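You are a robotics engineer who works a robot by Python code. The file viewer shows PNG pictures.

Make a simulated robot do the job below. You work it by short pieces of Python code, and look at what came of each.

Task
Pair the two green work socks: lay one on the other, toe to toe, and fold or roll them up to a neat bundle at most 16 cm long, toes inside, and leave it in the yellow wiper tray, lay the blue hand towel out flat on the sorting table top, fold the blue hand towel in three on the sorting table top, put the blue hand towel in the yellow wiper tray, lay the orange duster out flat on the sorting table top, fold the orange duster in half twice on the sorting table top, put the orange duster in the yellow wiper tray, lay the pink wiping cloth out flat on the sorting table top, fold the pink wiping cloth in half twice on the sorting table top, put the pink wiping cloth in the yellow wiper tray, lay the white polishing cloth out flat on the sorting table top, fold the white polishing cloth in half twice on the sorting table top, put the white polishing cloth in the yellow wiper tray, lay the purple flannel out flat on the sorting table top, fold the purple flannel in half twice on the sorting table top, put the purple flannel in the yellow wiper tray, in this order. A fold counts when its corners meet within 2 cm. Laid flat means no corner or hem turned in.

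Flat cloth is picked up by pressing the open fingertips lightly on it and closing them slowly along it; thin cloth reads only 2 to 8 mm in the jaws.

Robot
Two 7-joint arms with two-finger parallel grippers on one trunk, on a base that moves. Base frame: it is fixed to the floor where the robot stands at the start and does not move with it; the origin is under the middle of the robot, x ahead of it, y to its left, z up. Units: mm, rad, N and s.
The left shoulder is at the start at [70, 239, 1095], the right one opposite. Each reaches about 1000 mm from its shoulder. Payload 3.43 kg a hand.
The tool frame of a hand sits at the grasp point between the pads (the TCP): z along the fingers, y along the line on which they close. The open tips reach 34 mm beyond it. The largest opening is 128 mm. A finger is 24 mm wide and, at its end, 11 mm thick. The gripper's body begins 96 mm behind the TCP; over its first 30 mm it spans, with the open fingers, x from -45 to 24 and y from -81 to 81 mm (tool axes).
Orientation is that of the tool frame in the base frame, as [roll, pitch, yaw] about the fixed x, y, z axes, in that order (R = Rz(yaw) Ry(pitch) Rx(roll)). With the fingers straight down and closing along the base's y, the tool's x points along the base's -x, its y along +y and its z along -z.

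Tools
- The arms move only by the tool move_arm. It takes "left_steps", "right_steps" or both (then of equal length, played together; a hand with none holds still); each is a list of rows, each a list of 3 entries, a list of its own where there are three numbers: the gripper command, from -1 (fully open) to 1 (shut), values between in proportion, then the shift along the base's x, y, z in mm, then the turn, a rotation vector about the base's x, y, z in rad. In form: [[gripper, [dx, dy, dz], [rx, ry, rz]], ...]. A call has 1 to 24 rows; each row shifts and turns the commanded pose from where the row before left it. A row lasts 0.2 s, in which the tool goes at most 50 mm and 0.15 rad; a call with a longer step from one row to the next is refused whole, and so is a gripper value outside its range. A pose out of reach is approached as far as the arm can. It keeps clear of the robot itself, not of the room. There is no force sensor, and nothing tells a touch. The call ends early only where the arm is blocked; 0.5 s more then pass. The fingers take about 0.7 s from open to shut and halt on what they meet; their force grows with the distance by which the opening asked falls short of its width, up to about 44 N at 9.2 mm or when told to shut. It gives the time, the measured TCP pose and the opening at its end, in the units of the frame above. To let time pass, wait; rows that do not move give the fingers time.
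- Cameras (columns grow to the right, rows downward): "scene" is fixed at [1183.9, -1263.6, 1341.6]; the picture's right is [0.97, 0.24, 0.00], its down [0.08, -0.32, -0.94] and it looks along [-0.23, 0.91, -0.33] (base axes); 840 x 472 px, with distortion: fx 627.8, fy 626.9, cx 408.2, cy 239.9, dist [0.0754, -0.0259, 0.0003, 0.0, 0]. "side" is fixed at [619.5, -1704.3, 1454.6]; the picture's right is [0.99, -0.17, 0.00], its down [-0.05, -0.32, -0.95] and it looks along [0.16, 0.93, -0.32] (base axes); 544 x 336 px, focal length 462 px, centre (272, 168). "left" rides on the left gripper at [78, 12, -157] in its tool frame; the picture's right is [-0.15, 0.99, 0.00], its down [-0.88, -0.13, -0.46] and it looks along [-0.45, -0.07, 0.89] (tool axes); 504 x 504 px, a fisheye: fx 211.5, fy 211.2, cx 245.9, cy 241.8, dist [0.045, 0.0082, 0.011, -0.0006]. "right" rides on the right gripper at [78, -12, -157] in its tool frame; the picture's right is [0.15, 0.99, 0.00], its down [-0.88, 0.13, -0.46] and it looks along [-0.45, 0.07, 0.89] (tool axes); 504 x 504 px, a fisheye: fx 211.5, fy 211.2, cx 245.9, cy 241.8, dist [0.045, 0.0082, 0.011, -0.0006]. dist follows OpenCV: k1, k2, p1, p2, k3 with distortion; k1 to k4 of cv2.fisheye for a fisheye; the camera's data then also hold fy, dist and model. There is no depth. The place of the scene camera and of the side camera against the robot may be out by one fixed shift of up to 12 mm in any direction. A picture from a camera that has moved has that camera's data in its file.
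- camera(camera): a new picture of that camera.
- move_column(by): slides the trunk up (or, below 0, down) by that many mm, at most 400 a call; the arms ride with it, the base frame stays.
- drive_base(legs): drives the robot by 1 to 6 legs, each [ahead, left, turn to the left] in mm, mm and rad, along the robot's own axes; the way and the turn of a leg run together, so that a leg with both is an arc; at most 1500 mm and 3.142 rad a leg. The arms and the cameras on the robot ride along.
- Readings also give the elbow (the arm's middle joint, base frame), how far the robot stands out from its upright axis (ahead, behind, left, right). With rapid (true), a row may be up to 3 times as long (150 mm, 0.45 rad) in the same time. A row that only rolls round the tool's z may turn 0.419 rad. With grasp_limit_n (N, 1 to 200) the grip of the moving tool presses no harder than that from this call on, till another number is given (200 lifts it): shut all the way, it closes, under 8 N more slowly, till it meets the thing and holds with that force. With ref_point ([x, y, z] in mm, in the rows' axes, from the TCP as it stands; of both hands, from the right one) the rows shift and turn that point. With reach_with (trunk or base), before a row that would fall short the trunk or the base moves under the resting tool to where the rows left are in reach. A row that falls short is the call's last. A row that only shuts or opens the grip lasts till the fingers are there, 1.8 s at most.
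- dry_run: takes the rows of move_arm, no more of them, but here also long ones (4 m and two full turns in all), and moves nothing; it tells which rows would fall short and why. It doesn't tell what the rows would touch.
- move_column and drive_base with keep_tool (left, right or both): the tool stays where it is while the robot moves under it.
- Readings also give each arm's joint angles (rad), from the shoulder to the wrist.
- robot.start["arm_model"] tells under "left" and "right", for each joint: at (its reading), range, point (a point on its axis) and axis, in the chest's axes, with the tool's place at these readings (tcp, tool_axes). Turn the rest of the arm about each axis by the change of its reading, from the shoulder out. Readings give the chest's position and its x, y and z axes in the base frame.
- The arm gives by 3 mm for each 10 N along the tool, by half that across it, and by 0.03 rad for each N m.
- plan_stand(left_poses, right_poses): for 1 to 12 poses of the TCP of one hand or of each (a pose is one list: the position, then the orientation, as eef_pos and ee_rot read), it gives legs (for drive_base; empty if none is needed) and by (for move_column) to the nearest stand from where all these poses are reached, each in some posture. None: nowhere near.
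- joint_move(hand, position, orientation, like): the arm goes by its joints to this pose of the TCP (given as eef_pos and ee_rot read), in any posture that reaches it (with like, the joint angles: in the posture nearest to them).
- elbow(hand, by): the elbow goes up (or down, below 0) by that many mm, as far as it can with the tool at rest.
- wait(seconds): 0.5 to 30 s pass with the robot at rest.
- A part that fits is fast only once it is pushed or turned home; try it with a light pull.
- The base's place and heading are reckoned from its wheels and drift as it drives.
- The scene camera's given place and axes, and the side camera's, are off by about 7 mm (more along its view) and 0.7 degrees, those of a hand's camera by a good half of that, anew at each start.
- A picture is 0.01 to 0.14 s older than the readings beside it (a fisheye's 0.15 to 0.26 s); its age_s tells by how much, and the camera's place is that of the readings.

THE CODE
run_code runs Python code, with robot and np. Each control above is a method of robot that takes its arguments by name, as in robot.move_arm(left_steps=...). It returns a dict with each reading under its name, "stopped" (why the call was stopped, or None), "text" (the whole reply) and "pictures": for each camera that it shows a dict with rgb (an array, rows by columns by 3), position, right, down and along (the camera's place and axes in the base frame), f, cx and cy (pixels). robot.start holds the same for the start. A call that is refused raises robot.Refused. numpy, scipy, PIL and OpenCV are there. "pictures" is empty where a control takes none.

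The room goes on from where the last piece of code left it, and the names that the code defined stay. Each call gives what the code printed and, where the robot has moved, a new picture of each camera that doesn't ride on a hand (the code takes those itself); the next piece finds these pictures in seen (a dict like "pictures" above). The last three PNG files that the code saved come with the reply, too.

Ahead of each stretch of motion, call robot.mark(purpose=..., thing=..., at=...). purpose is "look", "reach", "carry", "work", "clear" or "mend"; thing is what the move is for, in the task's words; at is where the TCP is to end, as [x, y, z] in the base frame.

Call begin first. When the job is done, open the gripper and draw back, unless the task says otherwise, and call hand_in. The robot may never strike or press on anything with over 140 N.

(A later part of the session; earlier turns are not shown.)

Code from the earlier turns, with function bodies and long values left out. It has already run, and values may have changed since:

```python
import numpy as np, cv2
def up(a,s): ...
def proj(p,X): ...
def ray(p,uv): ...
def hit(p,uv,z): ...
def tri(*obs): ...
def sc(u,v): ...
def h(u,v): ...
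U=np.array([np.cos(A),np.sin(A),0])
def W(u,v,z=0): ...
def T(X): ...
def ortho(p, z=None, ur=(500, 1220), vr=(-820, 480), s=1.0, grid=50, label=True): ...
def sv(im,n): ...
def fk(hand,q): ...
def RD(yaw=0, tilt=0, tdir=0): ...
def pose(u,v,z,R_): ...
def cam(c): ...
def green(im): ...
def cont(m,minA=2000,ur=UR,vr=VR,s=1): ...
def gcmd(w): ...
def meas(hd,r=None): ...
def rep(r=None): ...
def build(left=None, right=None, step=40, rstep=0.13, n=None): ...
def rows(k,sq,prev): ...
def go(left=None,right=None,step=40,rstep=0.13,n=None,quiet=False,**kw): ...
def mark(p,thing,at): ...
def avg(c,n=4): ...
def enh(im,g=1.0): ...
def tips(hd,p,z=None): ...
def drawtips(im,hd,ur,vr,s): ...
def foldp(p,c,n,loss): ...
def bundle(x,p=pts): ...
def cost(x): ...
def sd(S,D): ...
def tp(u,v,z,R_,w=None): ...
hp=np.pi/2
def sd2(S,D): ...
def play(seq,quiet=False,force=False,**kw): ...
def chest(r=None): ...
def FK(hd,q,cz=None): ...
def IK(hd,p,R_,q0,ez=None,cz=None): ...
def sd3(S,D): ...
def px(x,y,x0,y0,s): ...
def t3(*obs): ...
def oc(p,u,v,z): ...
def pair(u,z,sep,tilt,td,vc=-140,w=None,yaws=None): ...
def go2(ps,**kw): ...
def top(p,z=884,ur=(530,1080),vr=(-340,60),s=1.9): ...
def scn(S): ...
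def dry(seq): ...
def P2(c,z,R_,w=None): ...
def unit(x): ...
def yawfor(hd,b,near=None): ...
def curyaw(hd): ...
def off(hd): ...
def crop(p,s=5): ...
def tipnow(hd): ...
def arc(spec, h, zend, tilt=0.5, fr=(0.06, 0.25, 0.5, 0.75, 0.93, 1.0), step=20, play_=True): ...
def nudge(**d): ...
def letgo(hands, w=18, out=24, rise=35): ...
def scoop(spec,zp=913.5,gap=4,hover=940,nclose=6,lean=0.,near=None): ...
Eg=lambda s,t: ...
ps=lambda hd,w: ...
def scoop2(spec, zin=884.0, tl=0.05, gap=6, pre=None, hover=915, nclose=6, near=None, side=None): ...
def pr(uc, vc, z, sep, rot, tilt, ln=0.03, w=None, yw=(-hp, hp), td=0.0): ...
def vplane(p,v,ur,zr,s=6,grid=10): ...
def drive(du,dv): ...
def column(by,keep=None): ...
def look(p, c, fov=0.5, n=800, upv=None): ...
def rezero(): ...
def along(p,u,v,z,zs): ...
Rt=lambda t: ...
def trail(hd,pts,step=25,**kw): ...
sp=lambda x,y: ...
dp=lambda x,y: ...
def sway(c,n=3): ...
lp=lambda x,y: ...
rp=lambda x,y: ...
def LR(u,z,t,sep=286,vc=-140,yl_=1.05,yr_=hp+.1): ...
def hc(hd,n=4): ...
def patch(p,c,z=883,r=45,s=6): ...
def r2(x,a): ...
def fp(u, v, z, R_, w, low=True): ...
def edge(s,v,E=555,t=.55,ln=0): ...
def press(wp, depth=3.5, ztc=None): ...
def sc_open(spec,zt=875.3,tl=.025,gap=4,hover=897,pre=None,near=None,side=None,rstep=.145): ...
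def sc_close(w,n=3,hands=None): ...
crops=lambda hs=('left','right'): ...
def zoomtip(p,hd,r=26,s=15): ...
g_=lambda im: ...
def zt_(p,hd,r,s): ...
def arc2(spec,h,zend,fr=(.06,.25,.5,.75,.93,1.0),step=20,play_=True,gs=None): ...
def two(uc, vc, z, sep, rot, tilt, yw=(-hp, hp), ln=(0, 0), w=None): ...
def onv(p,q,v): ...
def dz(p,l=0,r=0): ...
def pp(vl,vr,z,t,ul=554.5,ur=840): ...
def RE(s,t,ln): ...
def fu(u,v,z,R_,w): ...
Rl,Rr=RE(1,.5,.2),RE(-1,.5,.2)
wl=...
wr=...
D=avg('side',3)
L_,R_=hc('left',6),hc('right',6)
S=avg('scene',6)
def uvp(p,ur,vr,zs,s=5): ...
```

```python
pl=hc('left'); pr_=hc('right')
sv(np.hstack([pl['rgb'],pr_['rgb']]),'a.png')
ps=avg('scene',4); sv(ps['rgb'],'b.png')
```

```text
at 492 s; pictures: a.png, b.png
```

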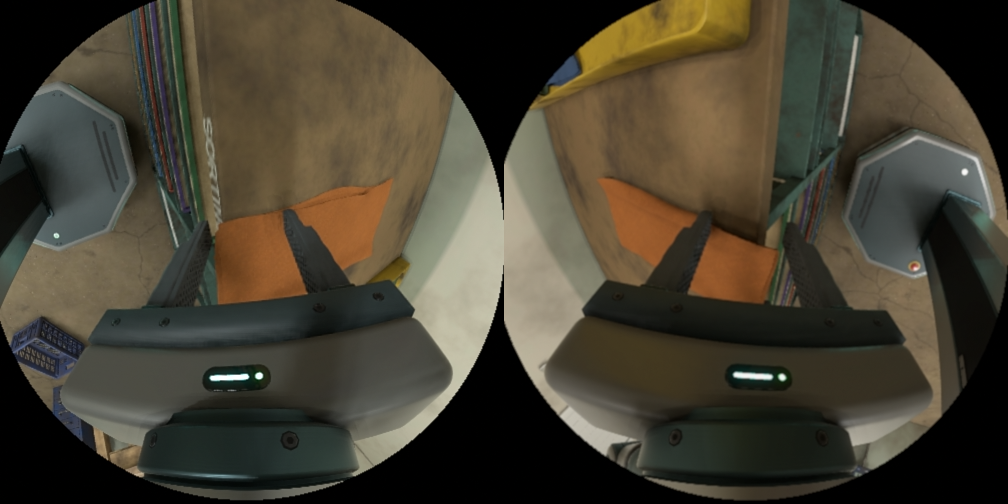

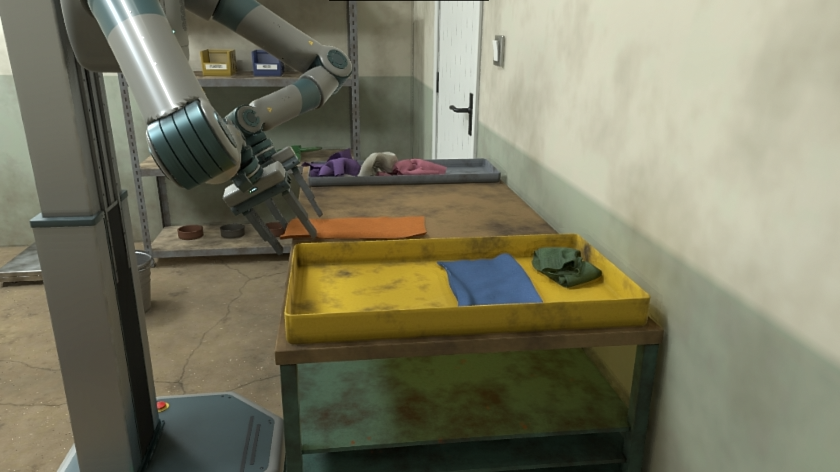

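```python
rep()
Rl=RE(1,.5,.2); Rr=RE(-1,.5,.2)
mark('reach','orange duster near end',(555,-220,895))
go(left=[fp(547,-155,866,Rl,66),fp(549,-155,879,Rl,60)],right=[fp(541,-280,866,Rr,66),fp(546,-279,880,Rr,60)],step=8)
sv(crops(),'a.png')
pl=hc('left'); pr_=hc('right')
sv(np.hstack([look(pl,(552,-150,884),.5,700),look(pr_,(545,-285,884),.5,700)]),'b.png')
```

```text
left [ 561.4 -146.5  900.8] err [ 0.1 -0.9  1.6] rot 0.007 w 71.9 q [1.06, 0.18, -2.24, 2.19, 0.21, -1.57, 0.83]
right [ 548.  -296.9  904.7] err [-1.3 -0.5  3.5] rot 0.010 w 72.4 q [0.59, 0.83, -1.74, 2.38, -0.07, -1.36, 0.22]
t 492.4 stopped None chest z 1427.8
left [ 557.6 -147.1  924.7] err [-1.4 -0.9  2.4] rot 0.009 w 60.1 q [1.08, 0.18, -2.21, 2.25, 0.24, -1.62, 0.82]
right [ 554.9 -288.1  925.6] err [-1.1 -0.3  2.3] rot 0.004 w 60.2 q [0.61, 0.81, -1.72, 2.42, -0.02, -1.43, 0.2]
t 493.8 stopped None chest z 1427.8
at 494 s; pictures: scene, side, a.png, b.png
```

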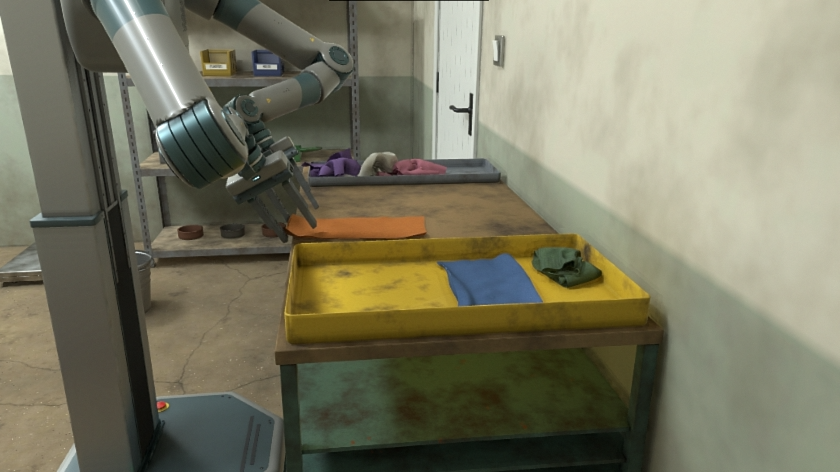

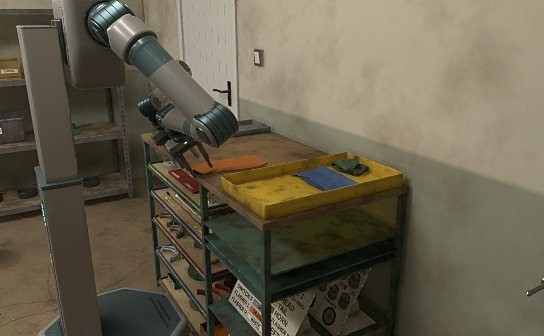

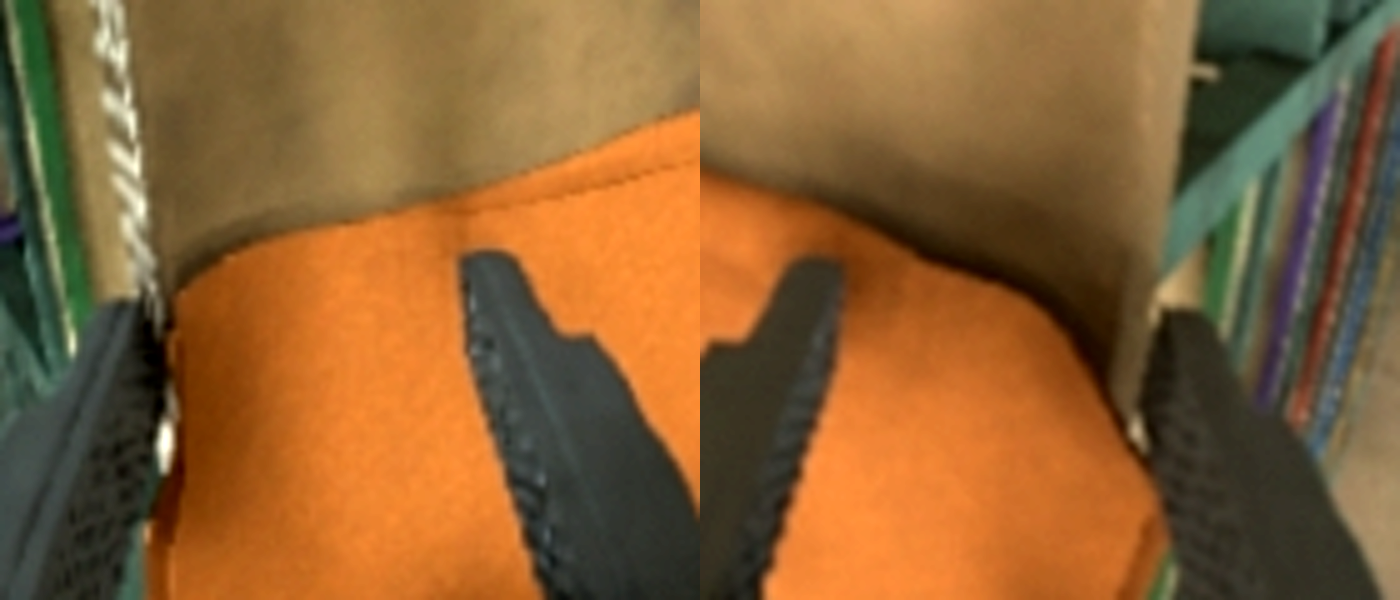

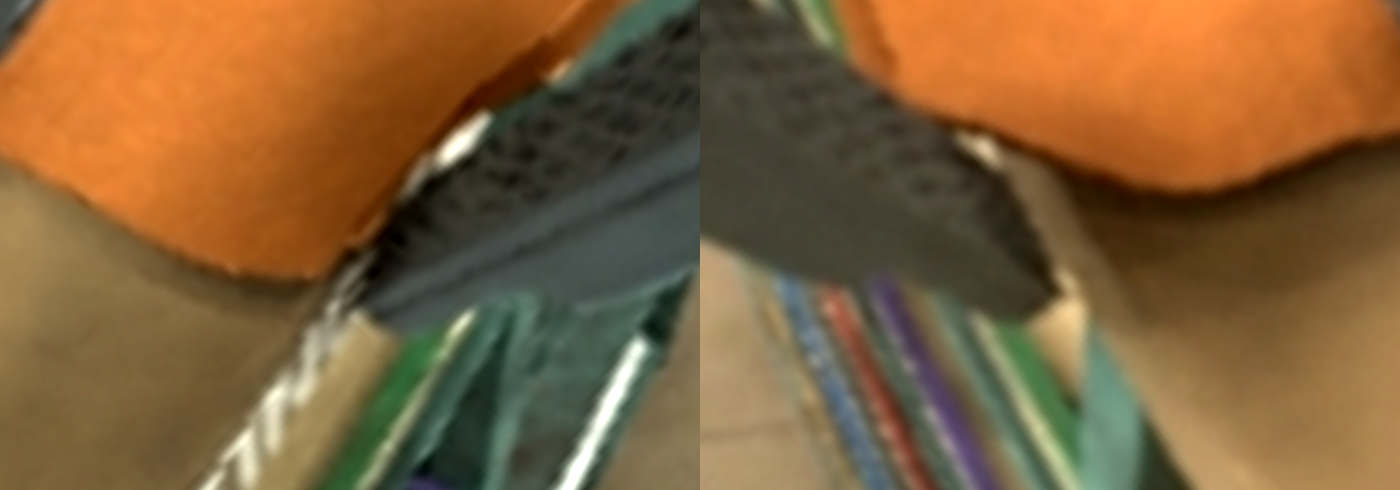

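```python
go(left=[fp(550,-155,882,Rl,26)],right=[fp(548,-279,882,Rr,26)],n=[3],quiet=True)
a=crops()
go(left=[fp(550,-155,884,Rl,0)],right=[fp(549,-279,884,Rr,0)],n=[3])
sv(np.vstack([a,crops()]),'a.png')
```

```text
left [ 534.7 -148.4  915.2] err [1.  0.6 2. ] rot 0.007 w 2.2 q [1.03, 0.15, -2.24, 2.25, 0.2, -1.67, 0.85]
right [ 532.8 -285.8  918.7] err [ 0.1 -0.9  5.5] rot 0.011 w 2.1 q [0.56, 0.8, -1.74, 2.43, -0.1, -1.44, 0.22]
t 495.9 stopped None chest z 1428.5
at 496 s; pictures: scene, side, a.png
```

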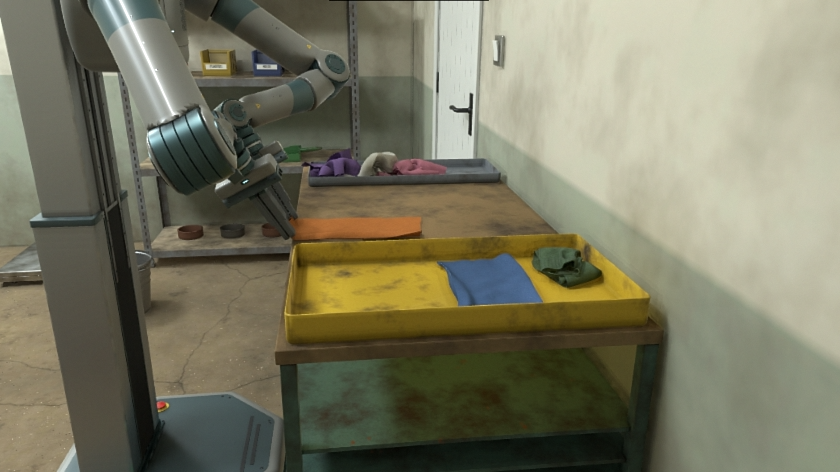

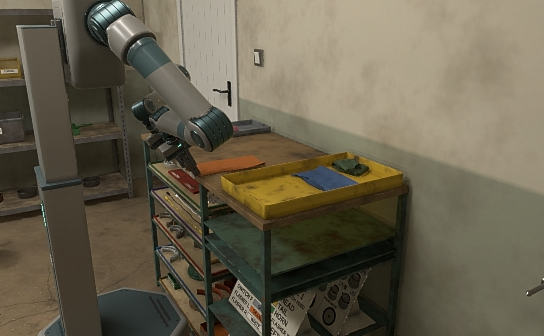

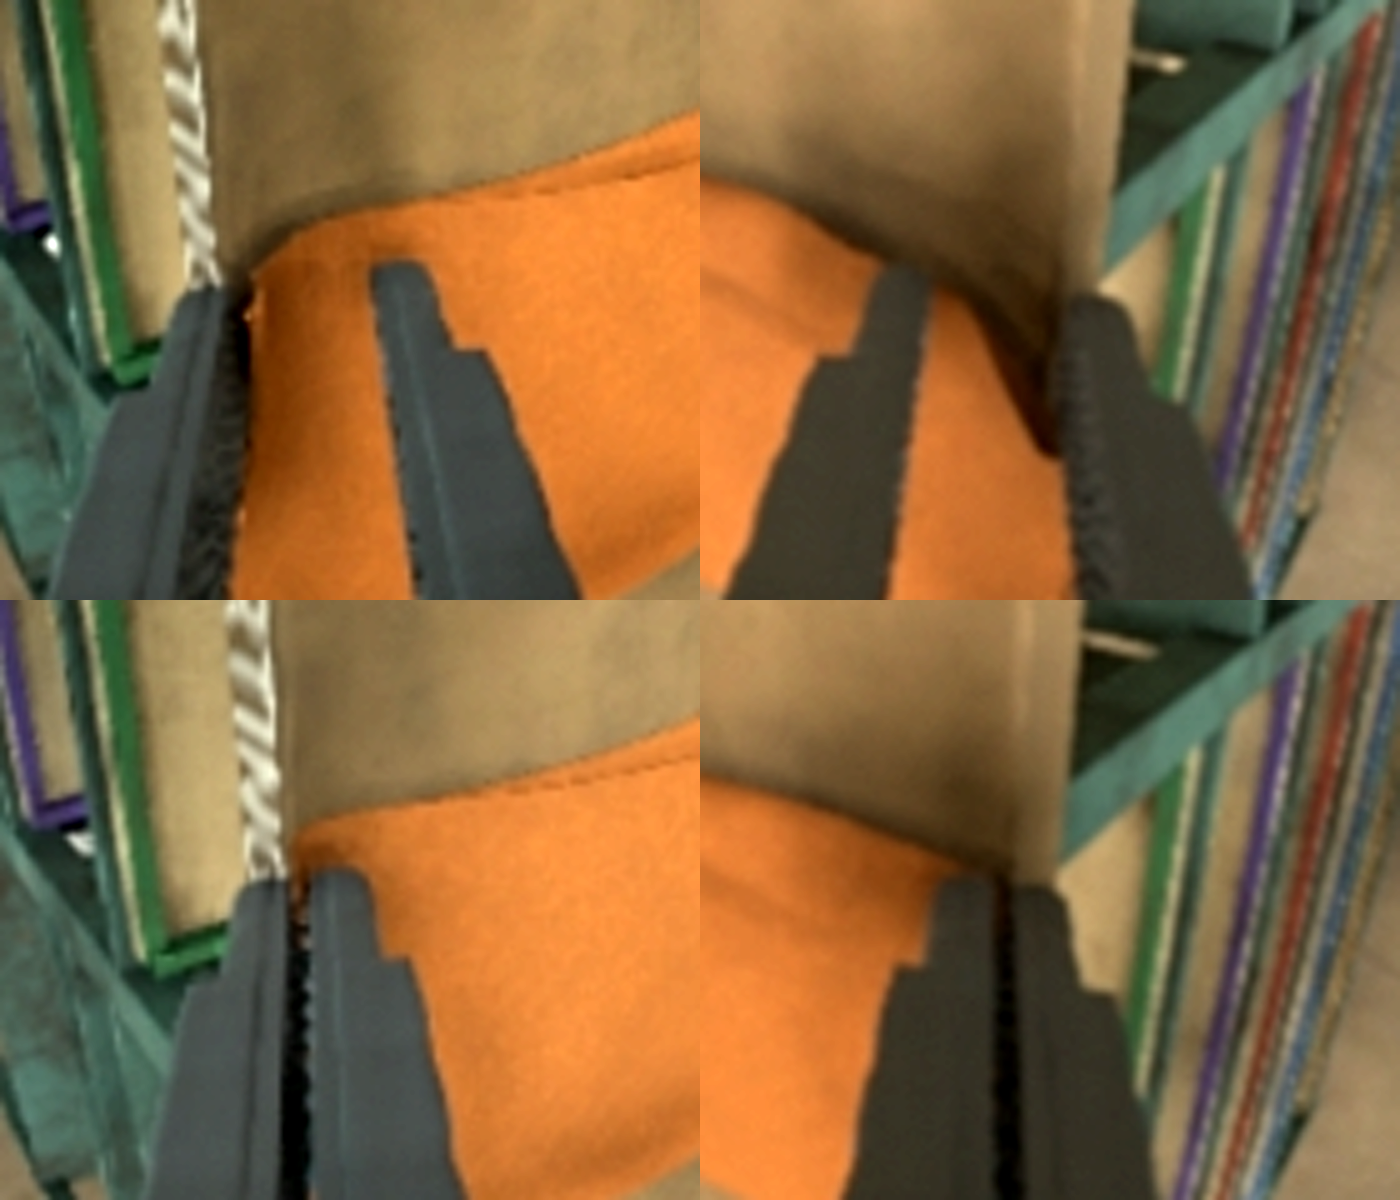

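```python
pl=hc('left'); pr_=hc('right')
sv(np.hstack([top(pl,884,(520,920),(-360,-80),2.4),top(pr_,884,(520,920),(-360,-80),2.4)]),'a.png')
sv(np.hstack([patch(pl,(850,-155),884),patch(pr_,(845,-295),886)]),'b.png')
R1l=RE(1,-.42,.2); R1r=RE(-1,-.42,.2)
sq=arc2({'left':((835,-163),R1l),'right':((825,-291),R1r)},88,896,play_=False)
print(dry(sq))
```

```text
every row is in reach
at 496 s; pictures: scene, side, a.png, b.png
```

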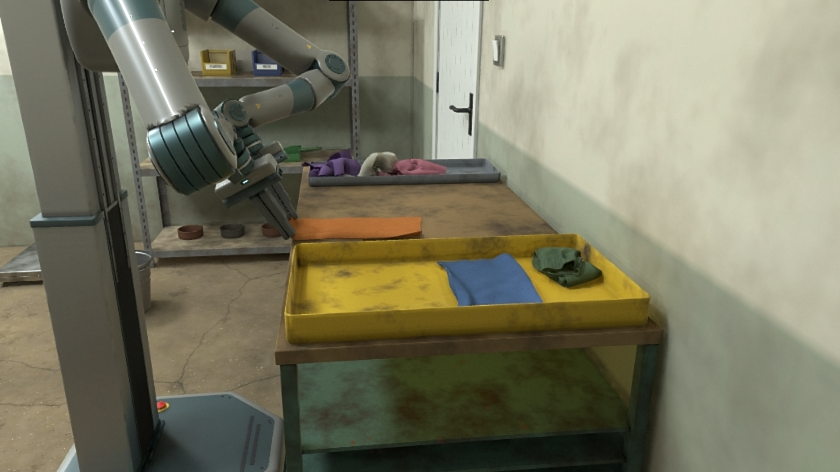

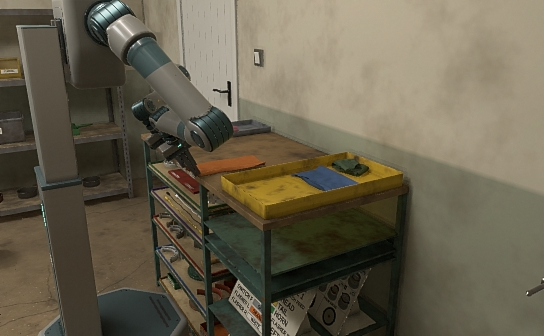

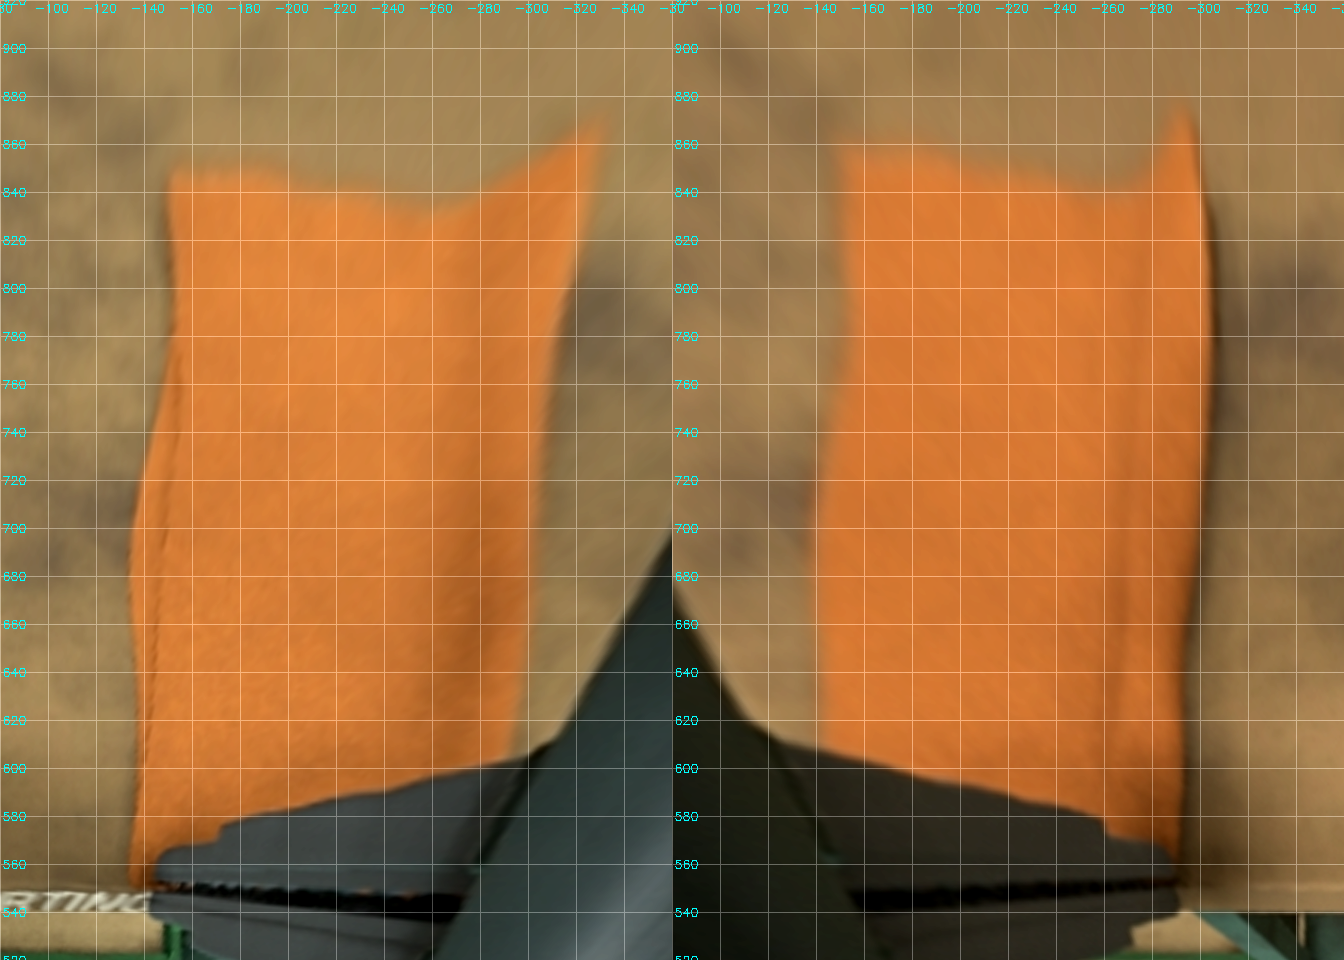

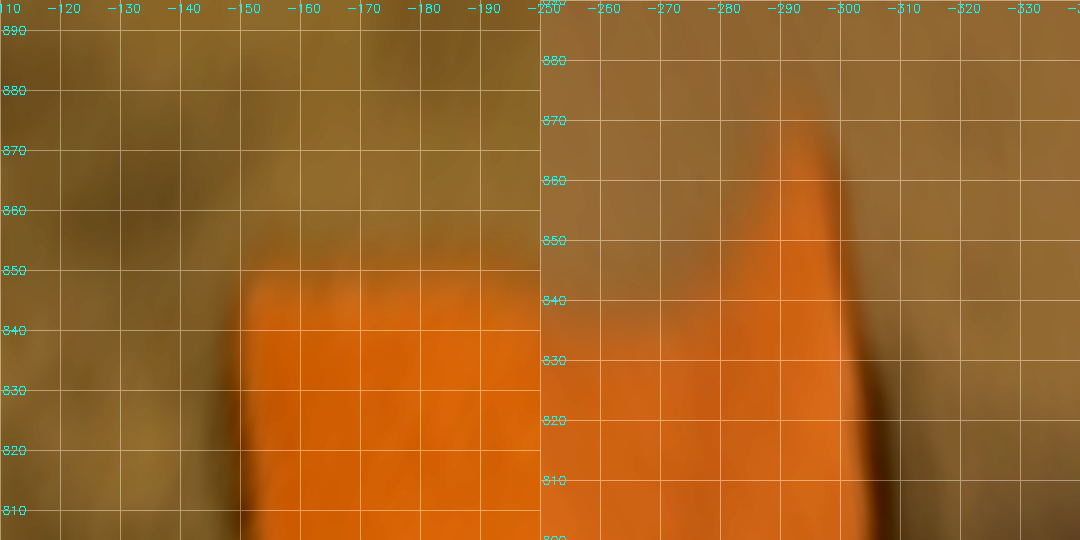

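```python
mark('work','orange duster second fold',(840,-230,928))
sq=arc2({'left':((832,-169),R1l),'right':((820,-292),R1r)},84,897,play_=False)
play(sq)
pl=hc('left'); pr_=hc('right')
sv(np.hstack([top(pl,886,(640,920),(-360,-80),2.4),top(pr_,886,(640,920),(-360,-80),2.4)]),'a.png')
sv(crops(),'b.png')
```

```text
left [ 845.4 -163.7  927.5] err [ 0.2 -0.4  0.1] rot 0.006 w 2.5 q [1.22, -0.03, -1.77, 0.63, 1.92, -1.4, -1.02]
right [ 832.6 -297.6  929.1] err [-1.1 -0.1  1.7] rot 0.005 w 2.1 q [1.12, 0.38, -1.48, 0.99, 1.66, -1.52, -1.04]
t 501.4 stopped None chest z 1430.9
at 501 s; pictures: scene, side, a.png, b.png
```

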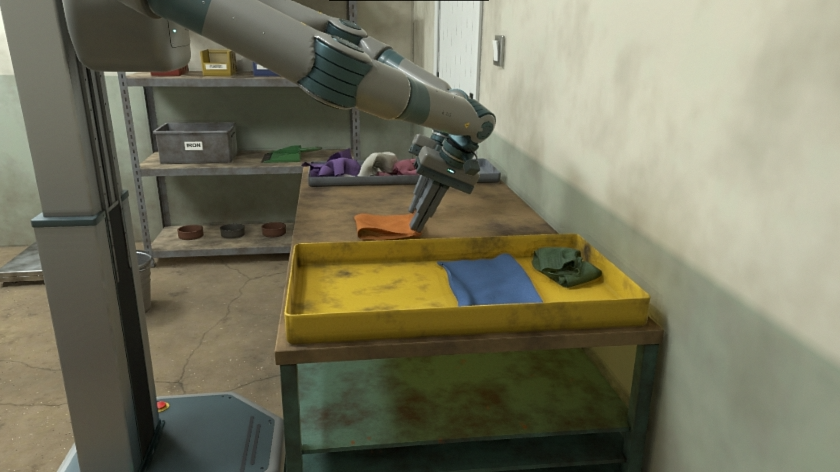

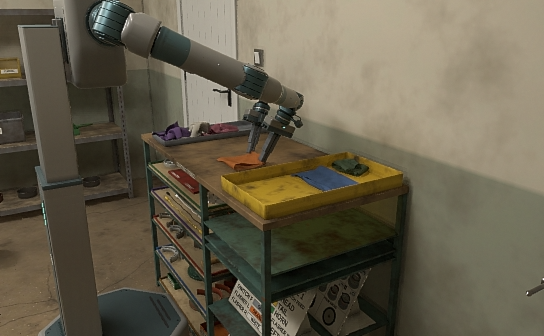

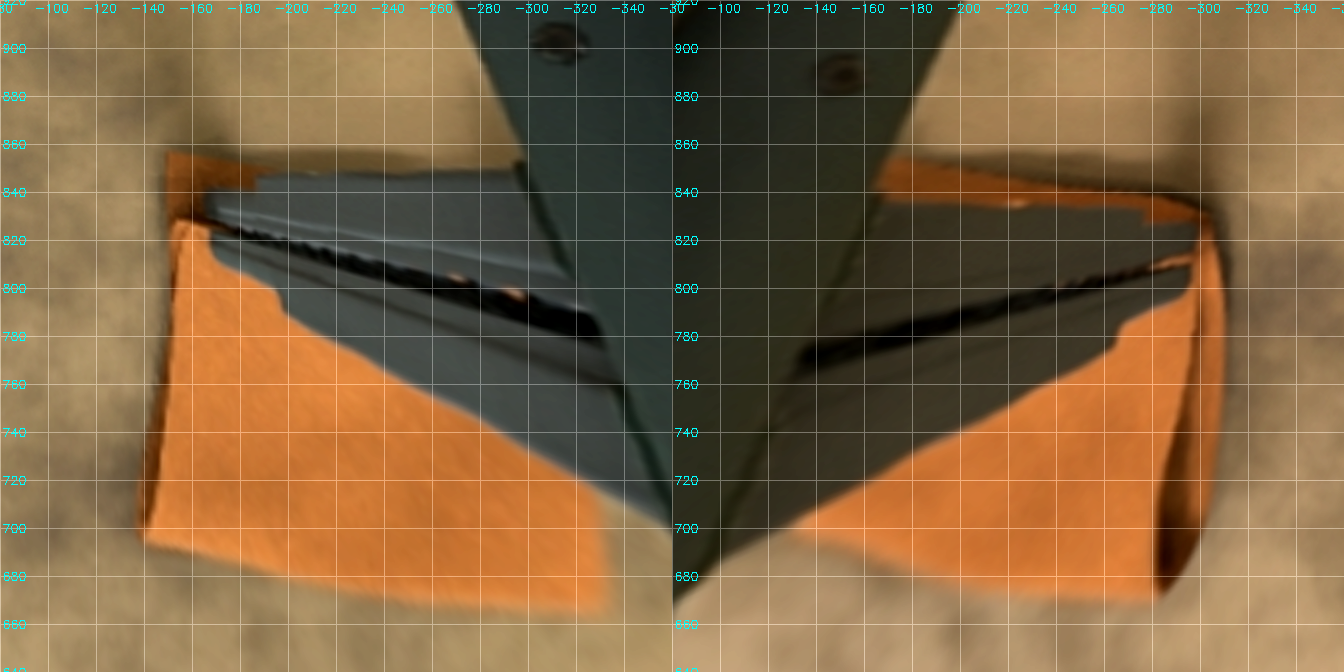

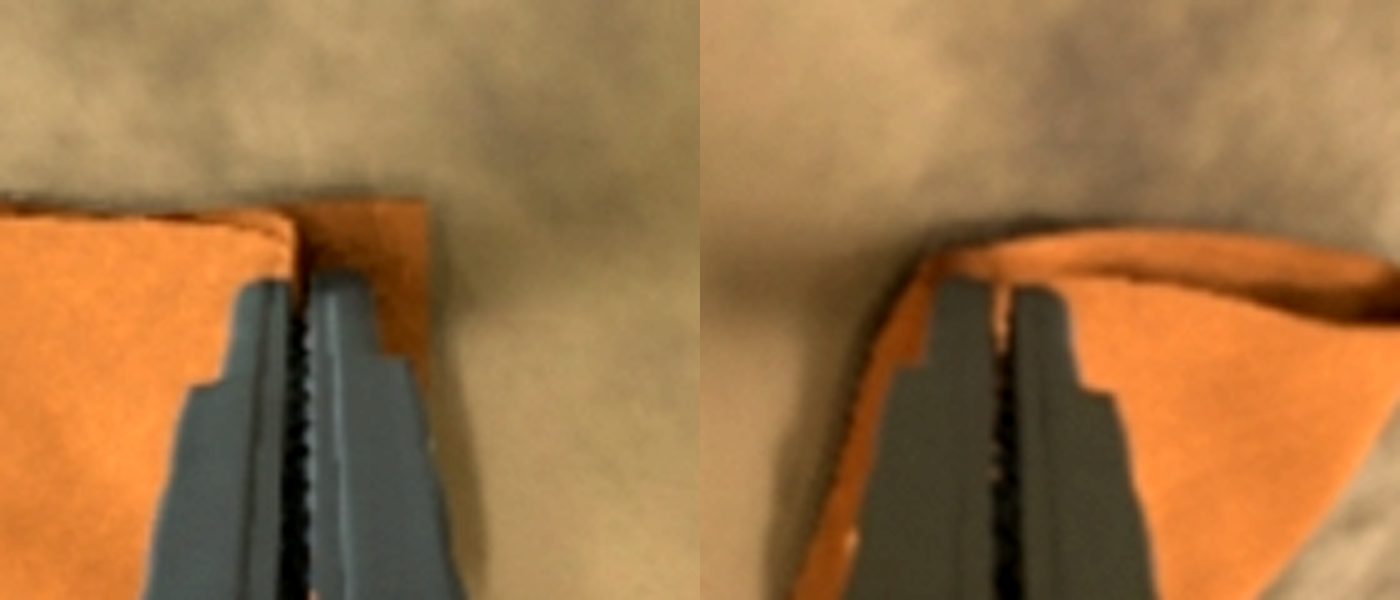

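```python
nudge(left=(6,1,-1),right=(1,-1,-1))
mark('clear','orange duster',(880,-230,965))
letgo(['left','right'],w=20,out=24,rise=35)
pl=hc('left'); pr_=hc('right')
sv(np.hstack([top(pl,886,(640,920),(-360,-80),2.4),top(pr_,886,(640,920),(-360,-80),2.4)]),'a.png')
sv(np.hstack([look(pl,(840,-160,886),.45,700),look(pr_,(825,-295,886),.45,700)]),'b.png')
rep()
```

```text
left [ 871.  -148.7  968.2] err [-0.3  0.7  0.6] rot 0.005 w 20.2 q [1.26, -0.02, -1.72, 0.58, 1.91, -1.48, -1.06]
right [ 852.8 -310.2  970.4] err [-2.1  1.2  2.8] rot 0.006 w 20.1 q [1.17, 0.39, -1.45, 0.97, 1.67, -1.59, -1.06]
t 505.0 stopped None chest z 1430.9
at 505 s; pictures: scene, side, a.png, b.png
```

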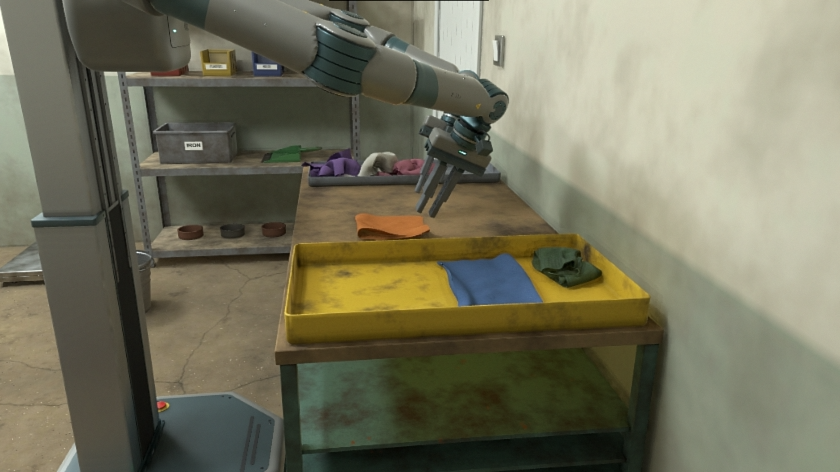

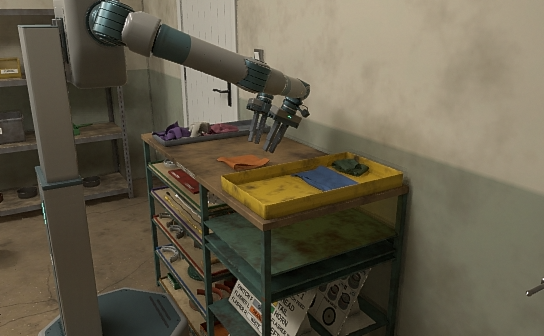

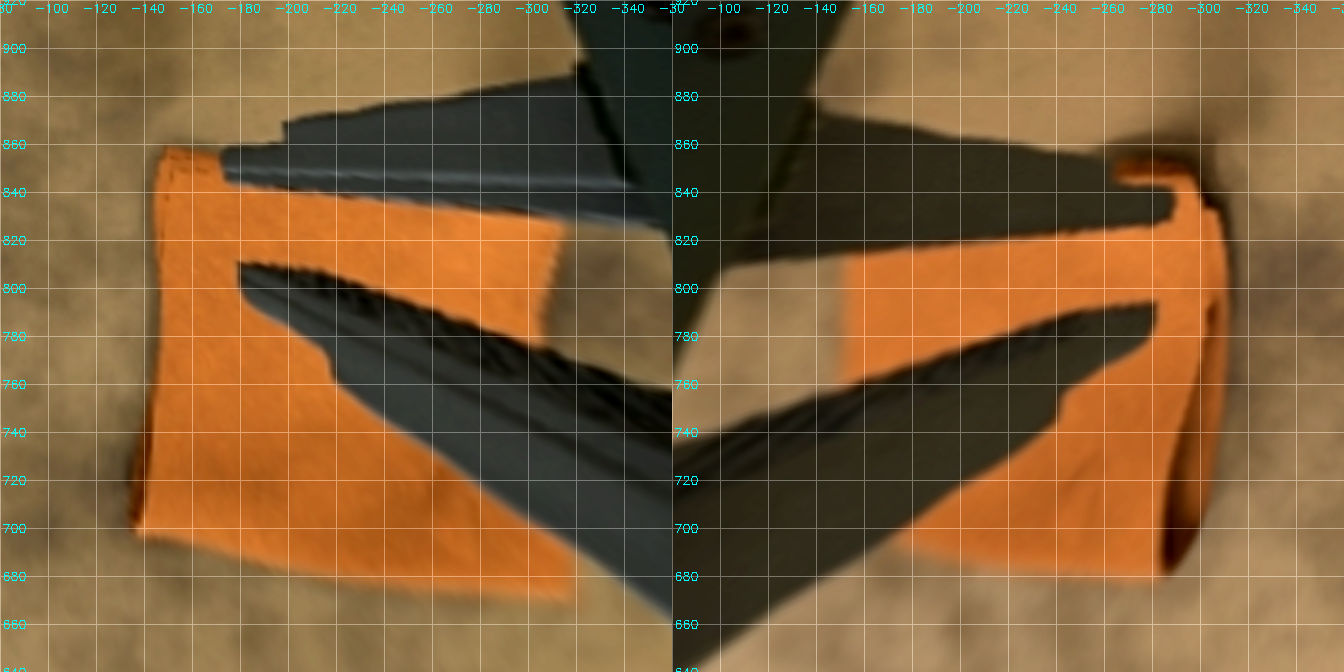

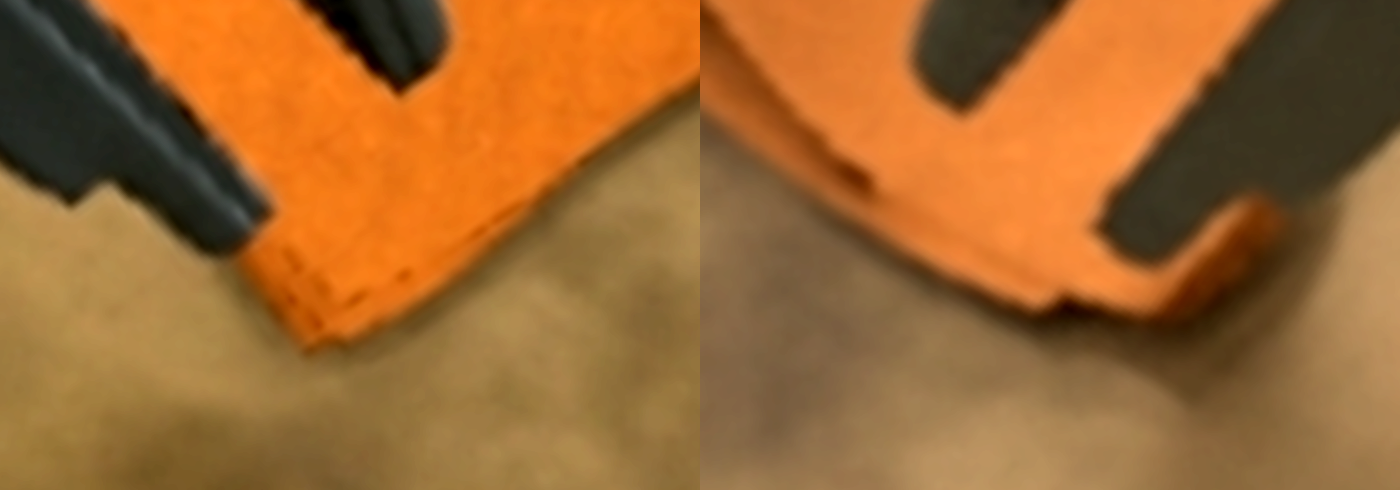

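```python
ps=avg('scene',6); pd_=avg('side',6)
sv(np.vstack([vplane(ps,-300,(660,890),(870,935),5),vplane(ps,-228,(660,890),(870,935),5)]),'a.png')
sv(np.hstack([look(ps,(770,-228,890),.2,700),look(pd_,(770,-228,890),.2,700)]),'b.png')
print(T(pl['position']),T(pr_['position']))
print(along(pl,682,-220,886,[886,892,898,904]),along(pr_,686,-220,886,[886,892,898,904]))
sv(np.hstack([look(ps,(880,260,900),.25,700),look(pl,(880,260,900),.9,700)]),'c.png')
```

```text
[ 945.11264426  -44.77976801 1089.60525251] [ 927.82833977 -422.63593802 1090.09436979]
[array([ 682., -220.,  886.]), array([ 689.8, -214.8,  892. ]), array([ 697.5, -209.7,  898. ]), array([ 705.3, -204.5,  904. ])] [array([ 685.9, -220. ,  886. ]), array([ 693., -226.,  892.]), array([ 700.2, -231.9,  898. ]), array([ 707.3, -237.9,  904. ])]
code13:5: RuntimeWarning: invalid value encountered in divide
  im=im.astype(float); lo,hi=np.percentile(im,0.5),np.percentile(im,99.7); return (np.clip((im-lo)/(hi-lo),0,1)**g*255).astype(np.uint8)
code13:5: RuntimeWarning: invalid value encountered in cast
  im=im.astype(float); lo,hi=np.percentile(im,0.5),np.percentile(im,99.7); return (np.clip((im-lo)/(hi-lo),0,1)**g*255).astype(np.uint8)
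at 505 s; pictures: a.png, b.png, c.png
```

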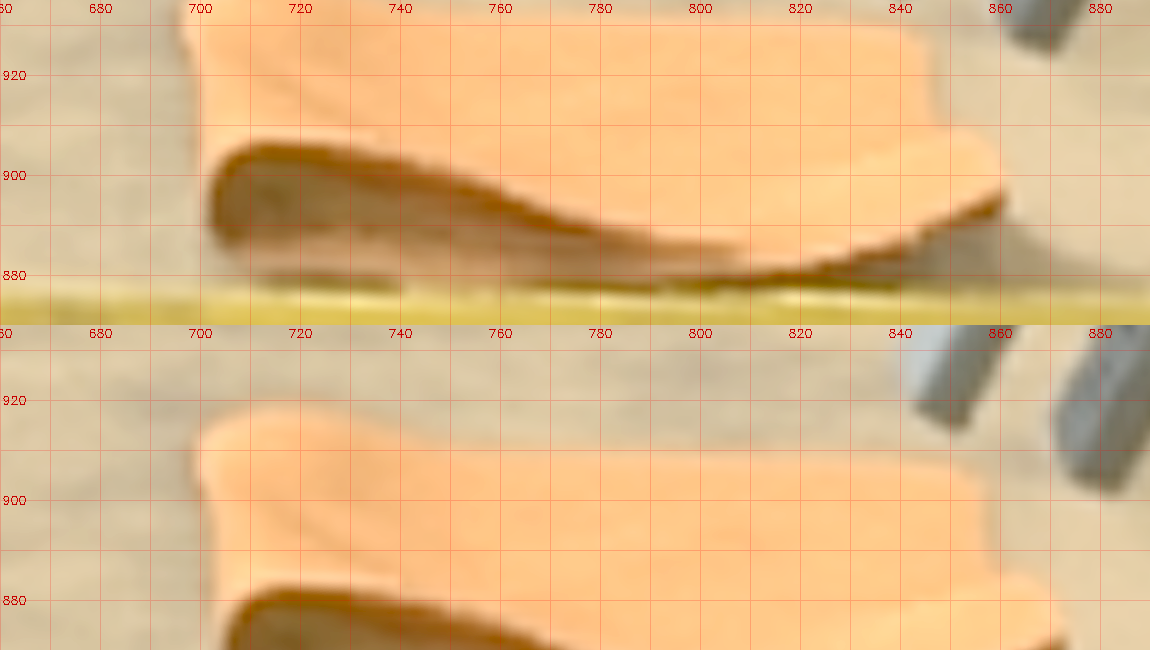

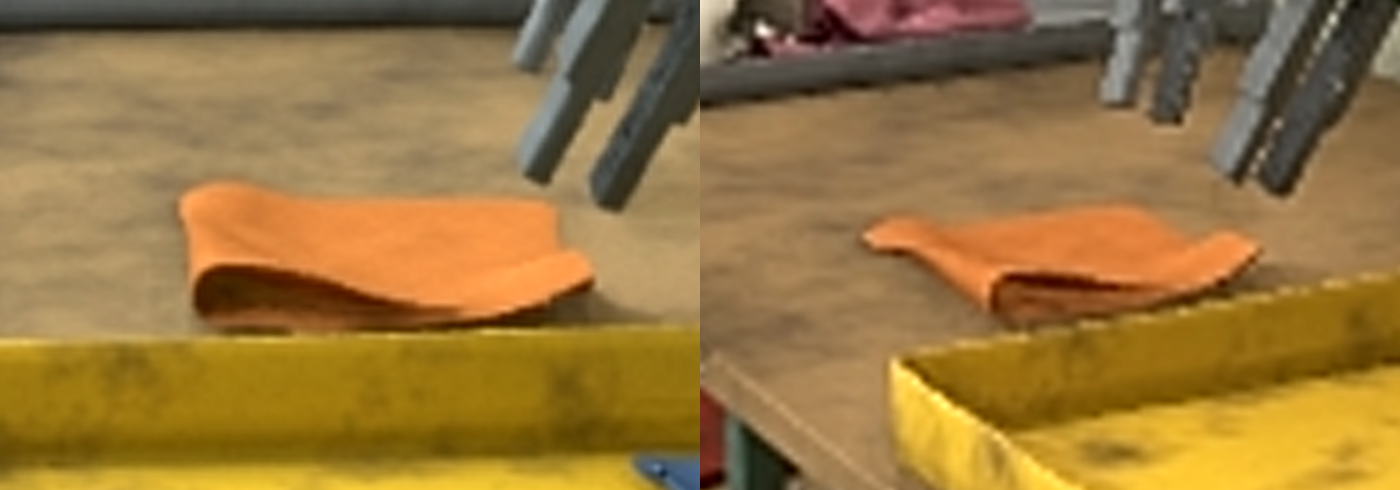

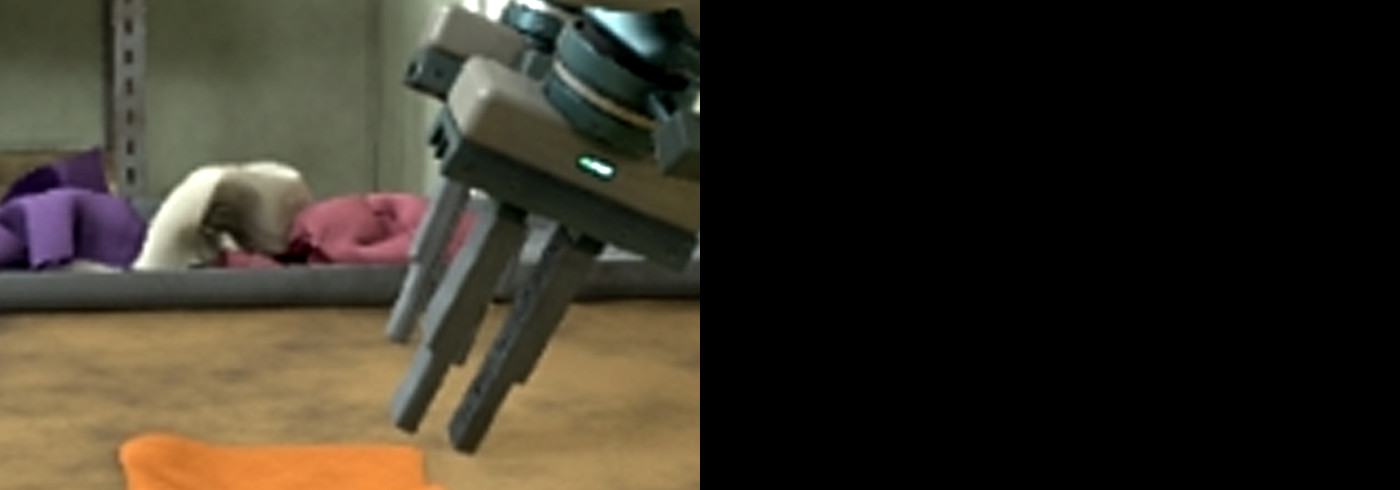

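```python
mark('reach','folded orange duster',(705,-228,920))
Rg=RD(hp,.08,0)
go(left=[tp(860,-60,985,RE(1,-.25,.1),30),tp(870,225,1030,RD(-hp),40)],right=[tp(800,-290,950,RE(-1,-.25,.15),30),tp(705,-228,922,Rg,50)],step=45)
pl=hc('left'); pr_=hc('right')
sv(np.hstack([top(pr_,890,(640,900),(-340,-120),3)]),'a.png')
sv(top(pl,915,(560,1100),(150,380),2.0),'b.png')
sv(look(pl,(890,270,910),.9,1100,upv=U),'c.png')
```

```text
left [ 867.7  226.5 1064.9] err [-2.3  1.5  0.9] rot 0.007 w 40.1 q [1.58, 0.83, -1.94, 1.5, 1.6, -1.21, -0.9]
right [ 698.6 -228.5  958.8] err [-3.7 -0.5  2.9] rot 0.006 w 50.1 q [1.12, 0.51, -1.67, 1.97, 0.99, -1.43, -0.04]
t 508.5 stopped None chest z 1428.4
at 509 s; pictures: scene, side, a.png, b.png, c.png
```

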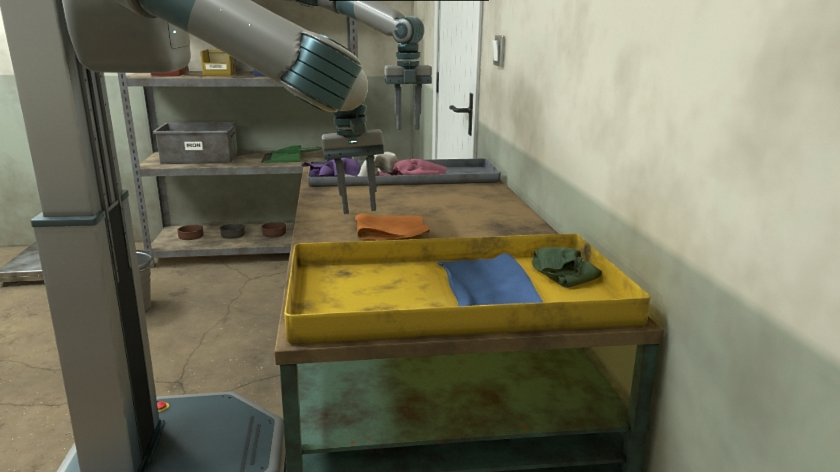

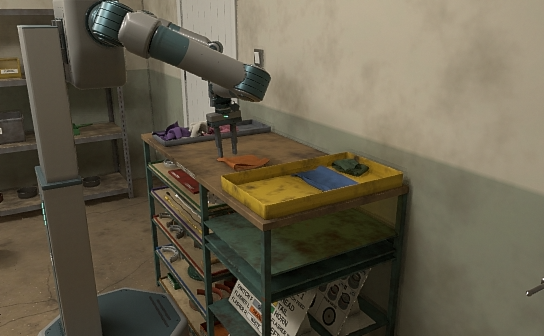

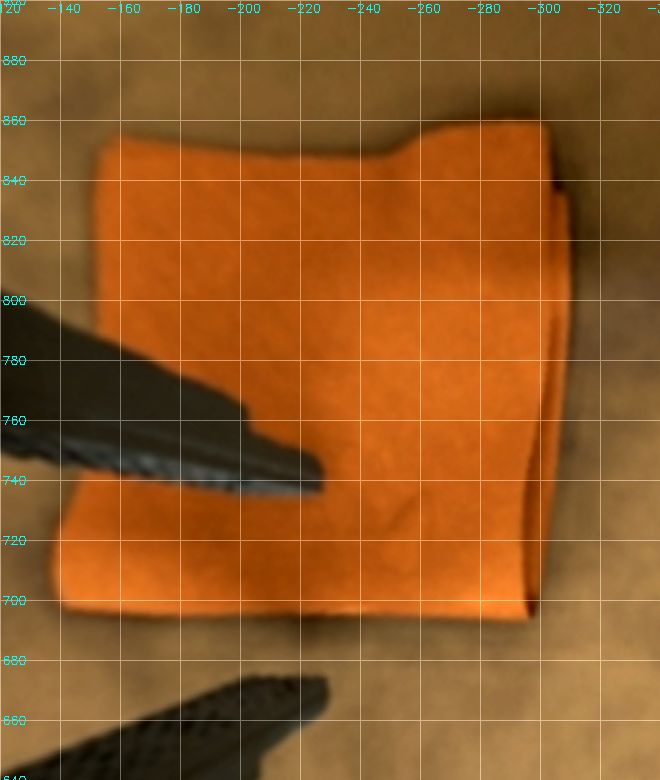

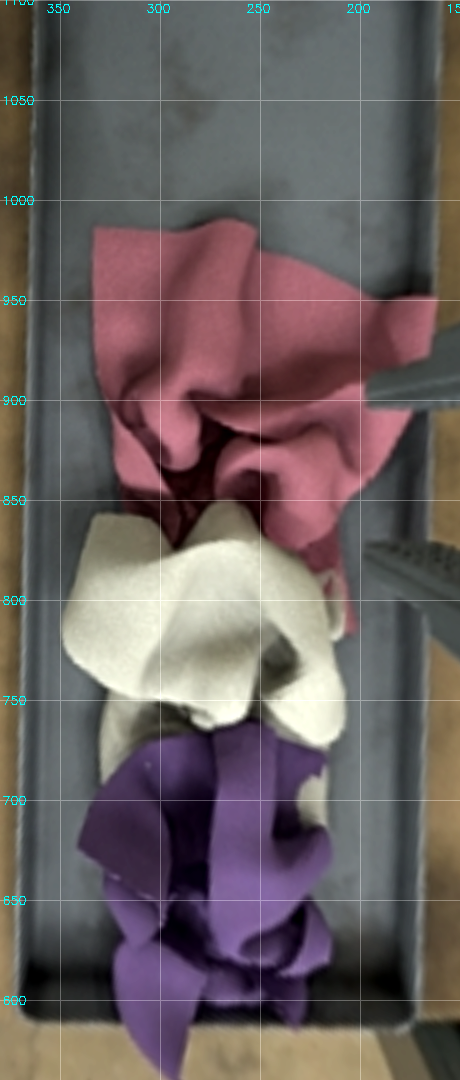

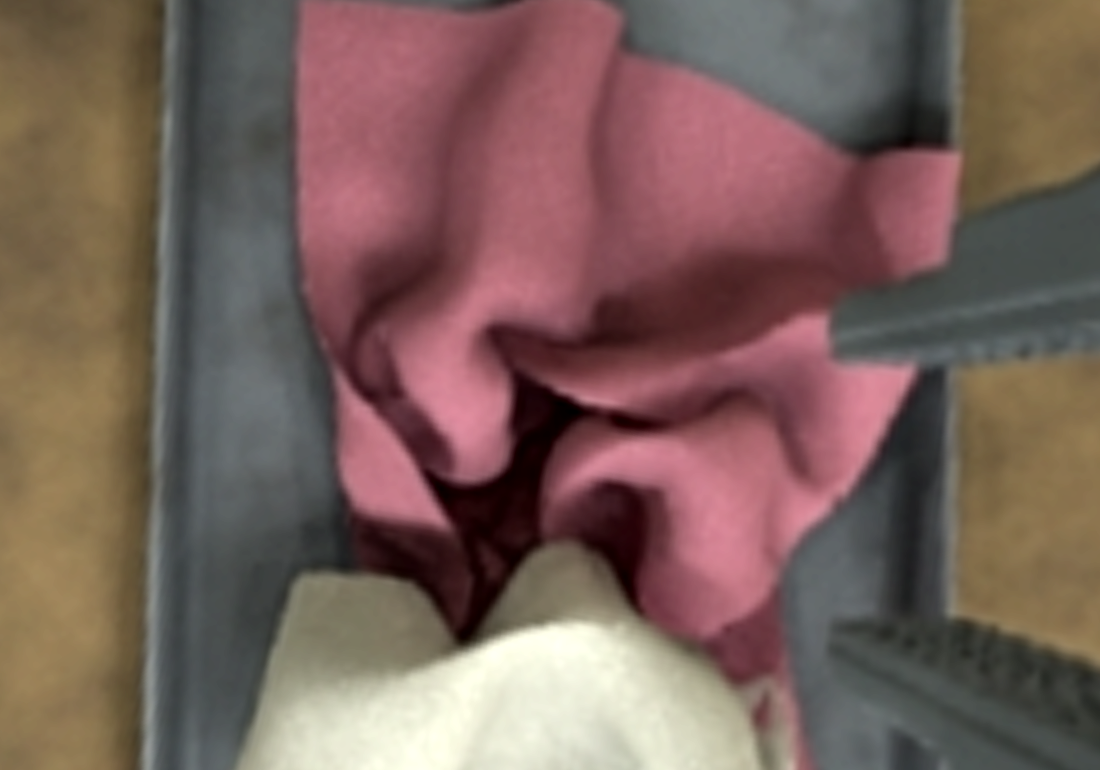

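```python
go(right=[tp(707,-223,900,Rg,38),tp(707,-223,881.6,Rg,38)],step=[14,8])
a=crop(avg('right',2))
go(right=[tp(723.5,-223,882.2,Rg,0)],n=[6])
sv(np.hstack([a,crop(avg('right',2))]),'a.png')
pr_=hc('right'); sv(top(pr_,890,(640,900),(-340,-120),3),'b.png')
ps=avg('scene',4); sv(look(ps,(770,-228,890),.2,900),'c.png')
```

```text
left [ 867.6  226.8 1064.8] err [-2.4  1.8  0.8] rot 0.007 w 40.1 q [1.58, 0.83, -1.94, 1.5, 1.6, -1.21, -0.9]
right [ 703.2 -223.2  919. ] err [-1.1 -0.2  3.5] rot 0.005 w 38.3 q [1.06, 0.48, -1.69, 1.89, 0.94, -1.38, -0.07]
t 509.9 stopped None chest z 1428.4
left [ 867.6  226.8 1064.8] err [-2.4  1.8  0.8] rot 0.007 w 40.1 q [1.58, 0.83, -1.94, 1.5, 1.6, -1.21, -0.9]
right [ 720.2 -223.2  918. ] err [-0.6 -0.2  1.9] rot 0.009 w 3.0 q [1.08, 0.47, -1.68, 1.84, 0.97, -1.37, -0.12]
t 511.5 stopped None chest z 1428.4
at 511 s; pictures: scene, side, a.png, b.png, c.png
```

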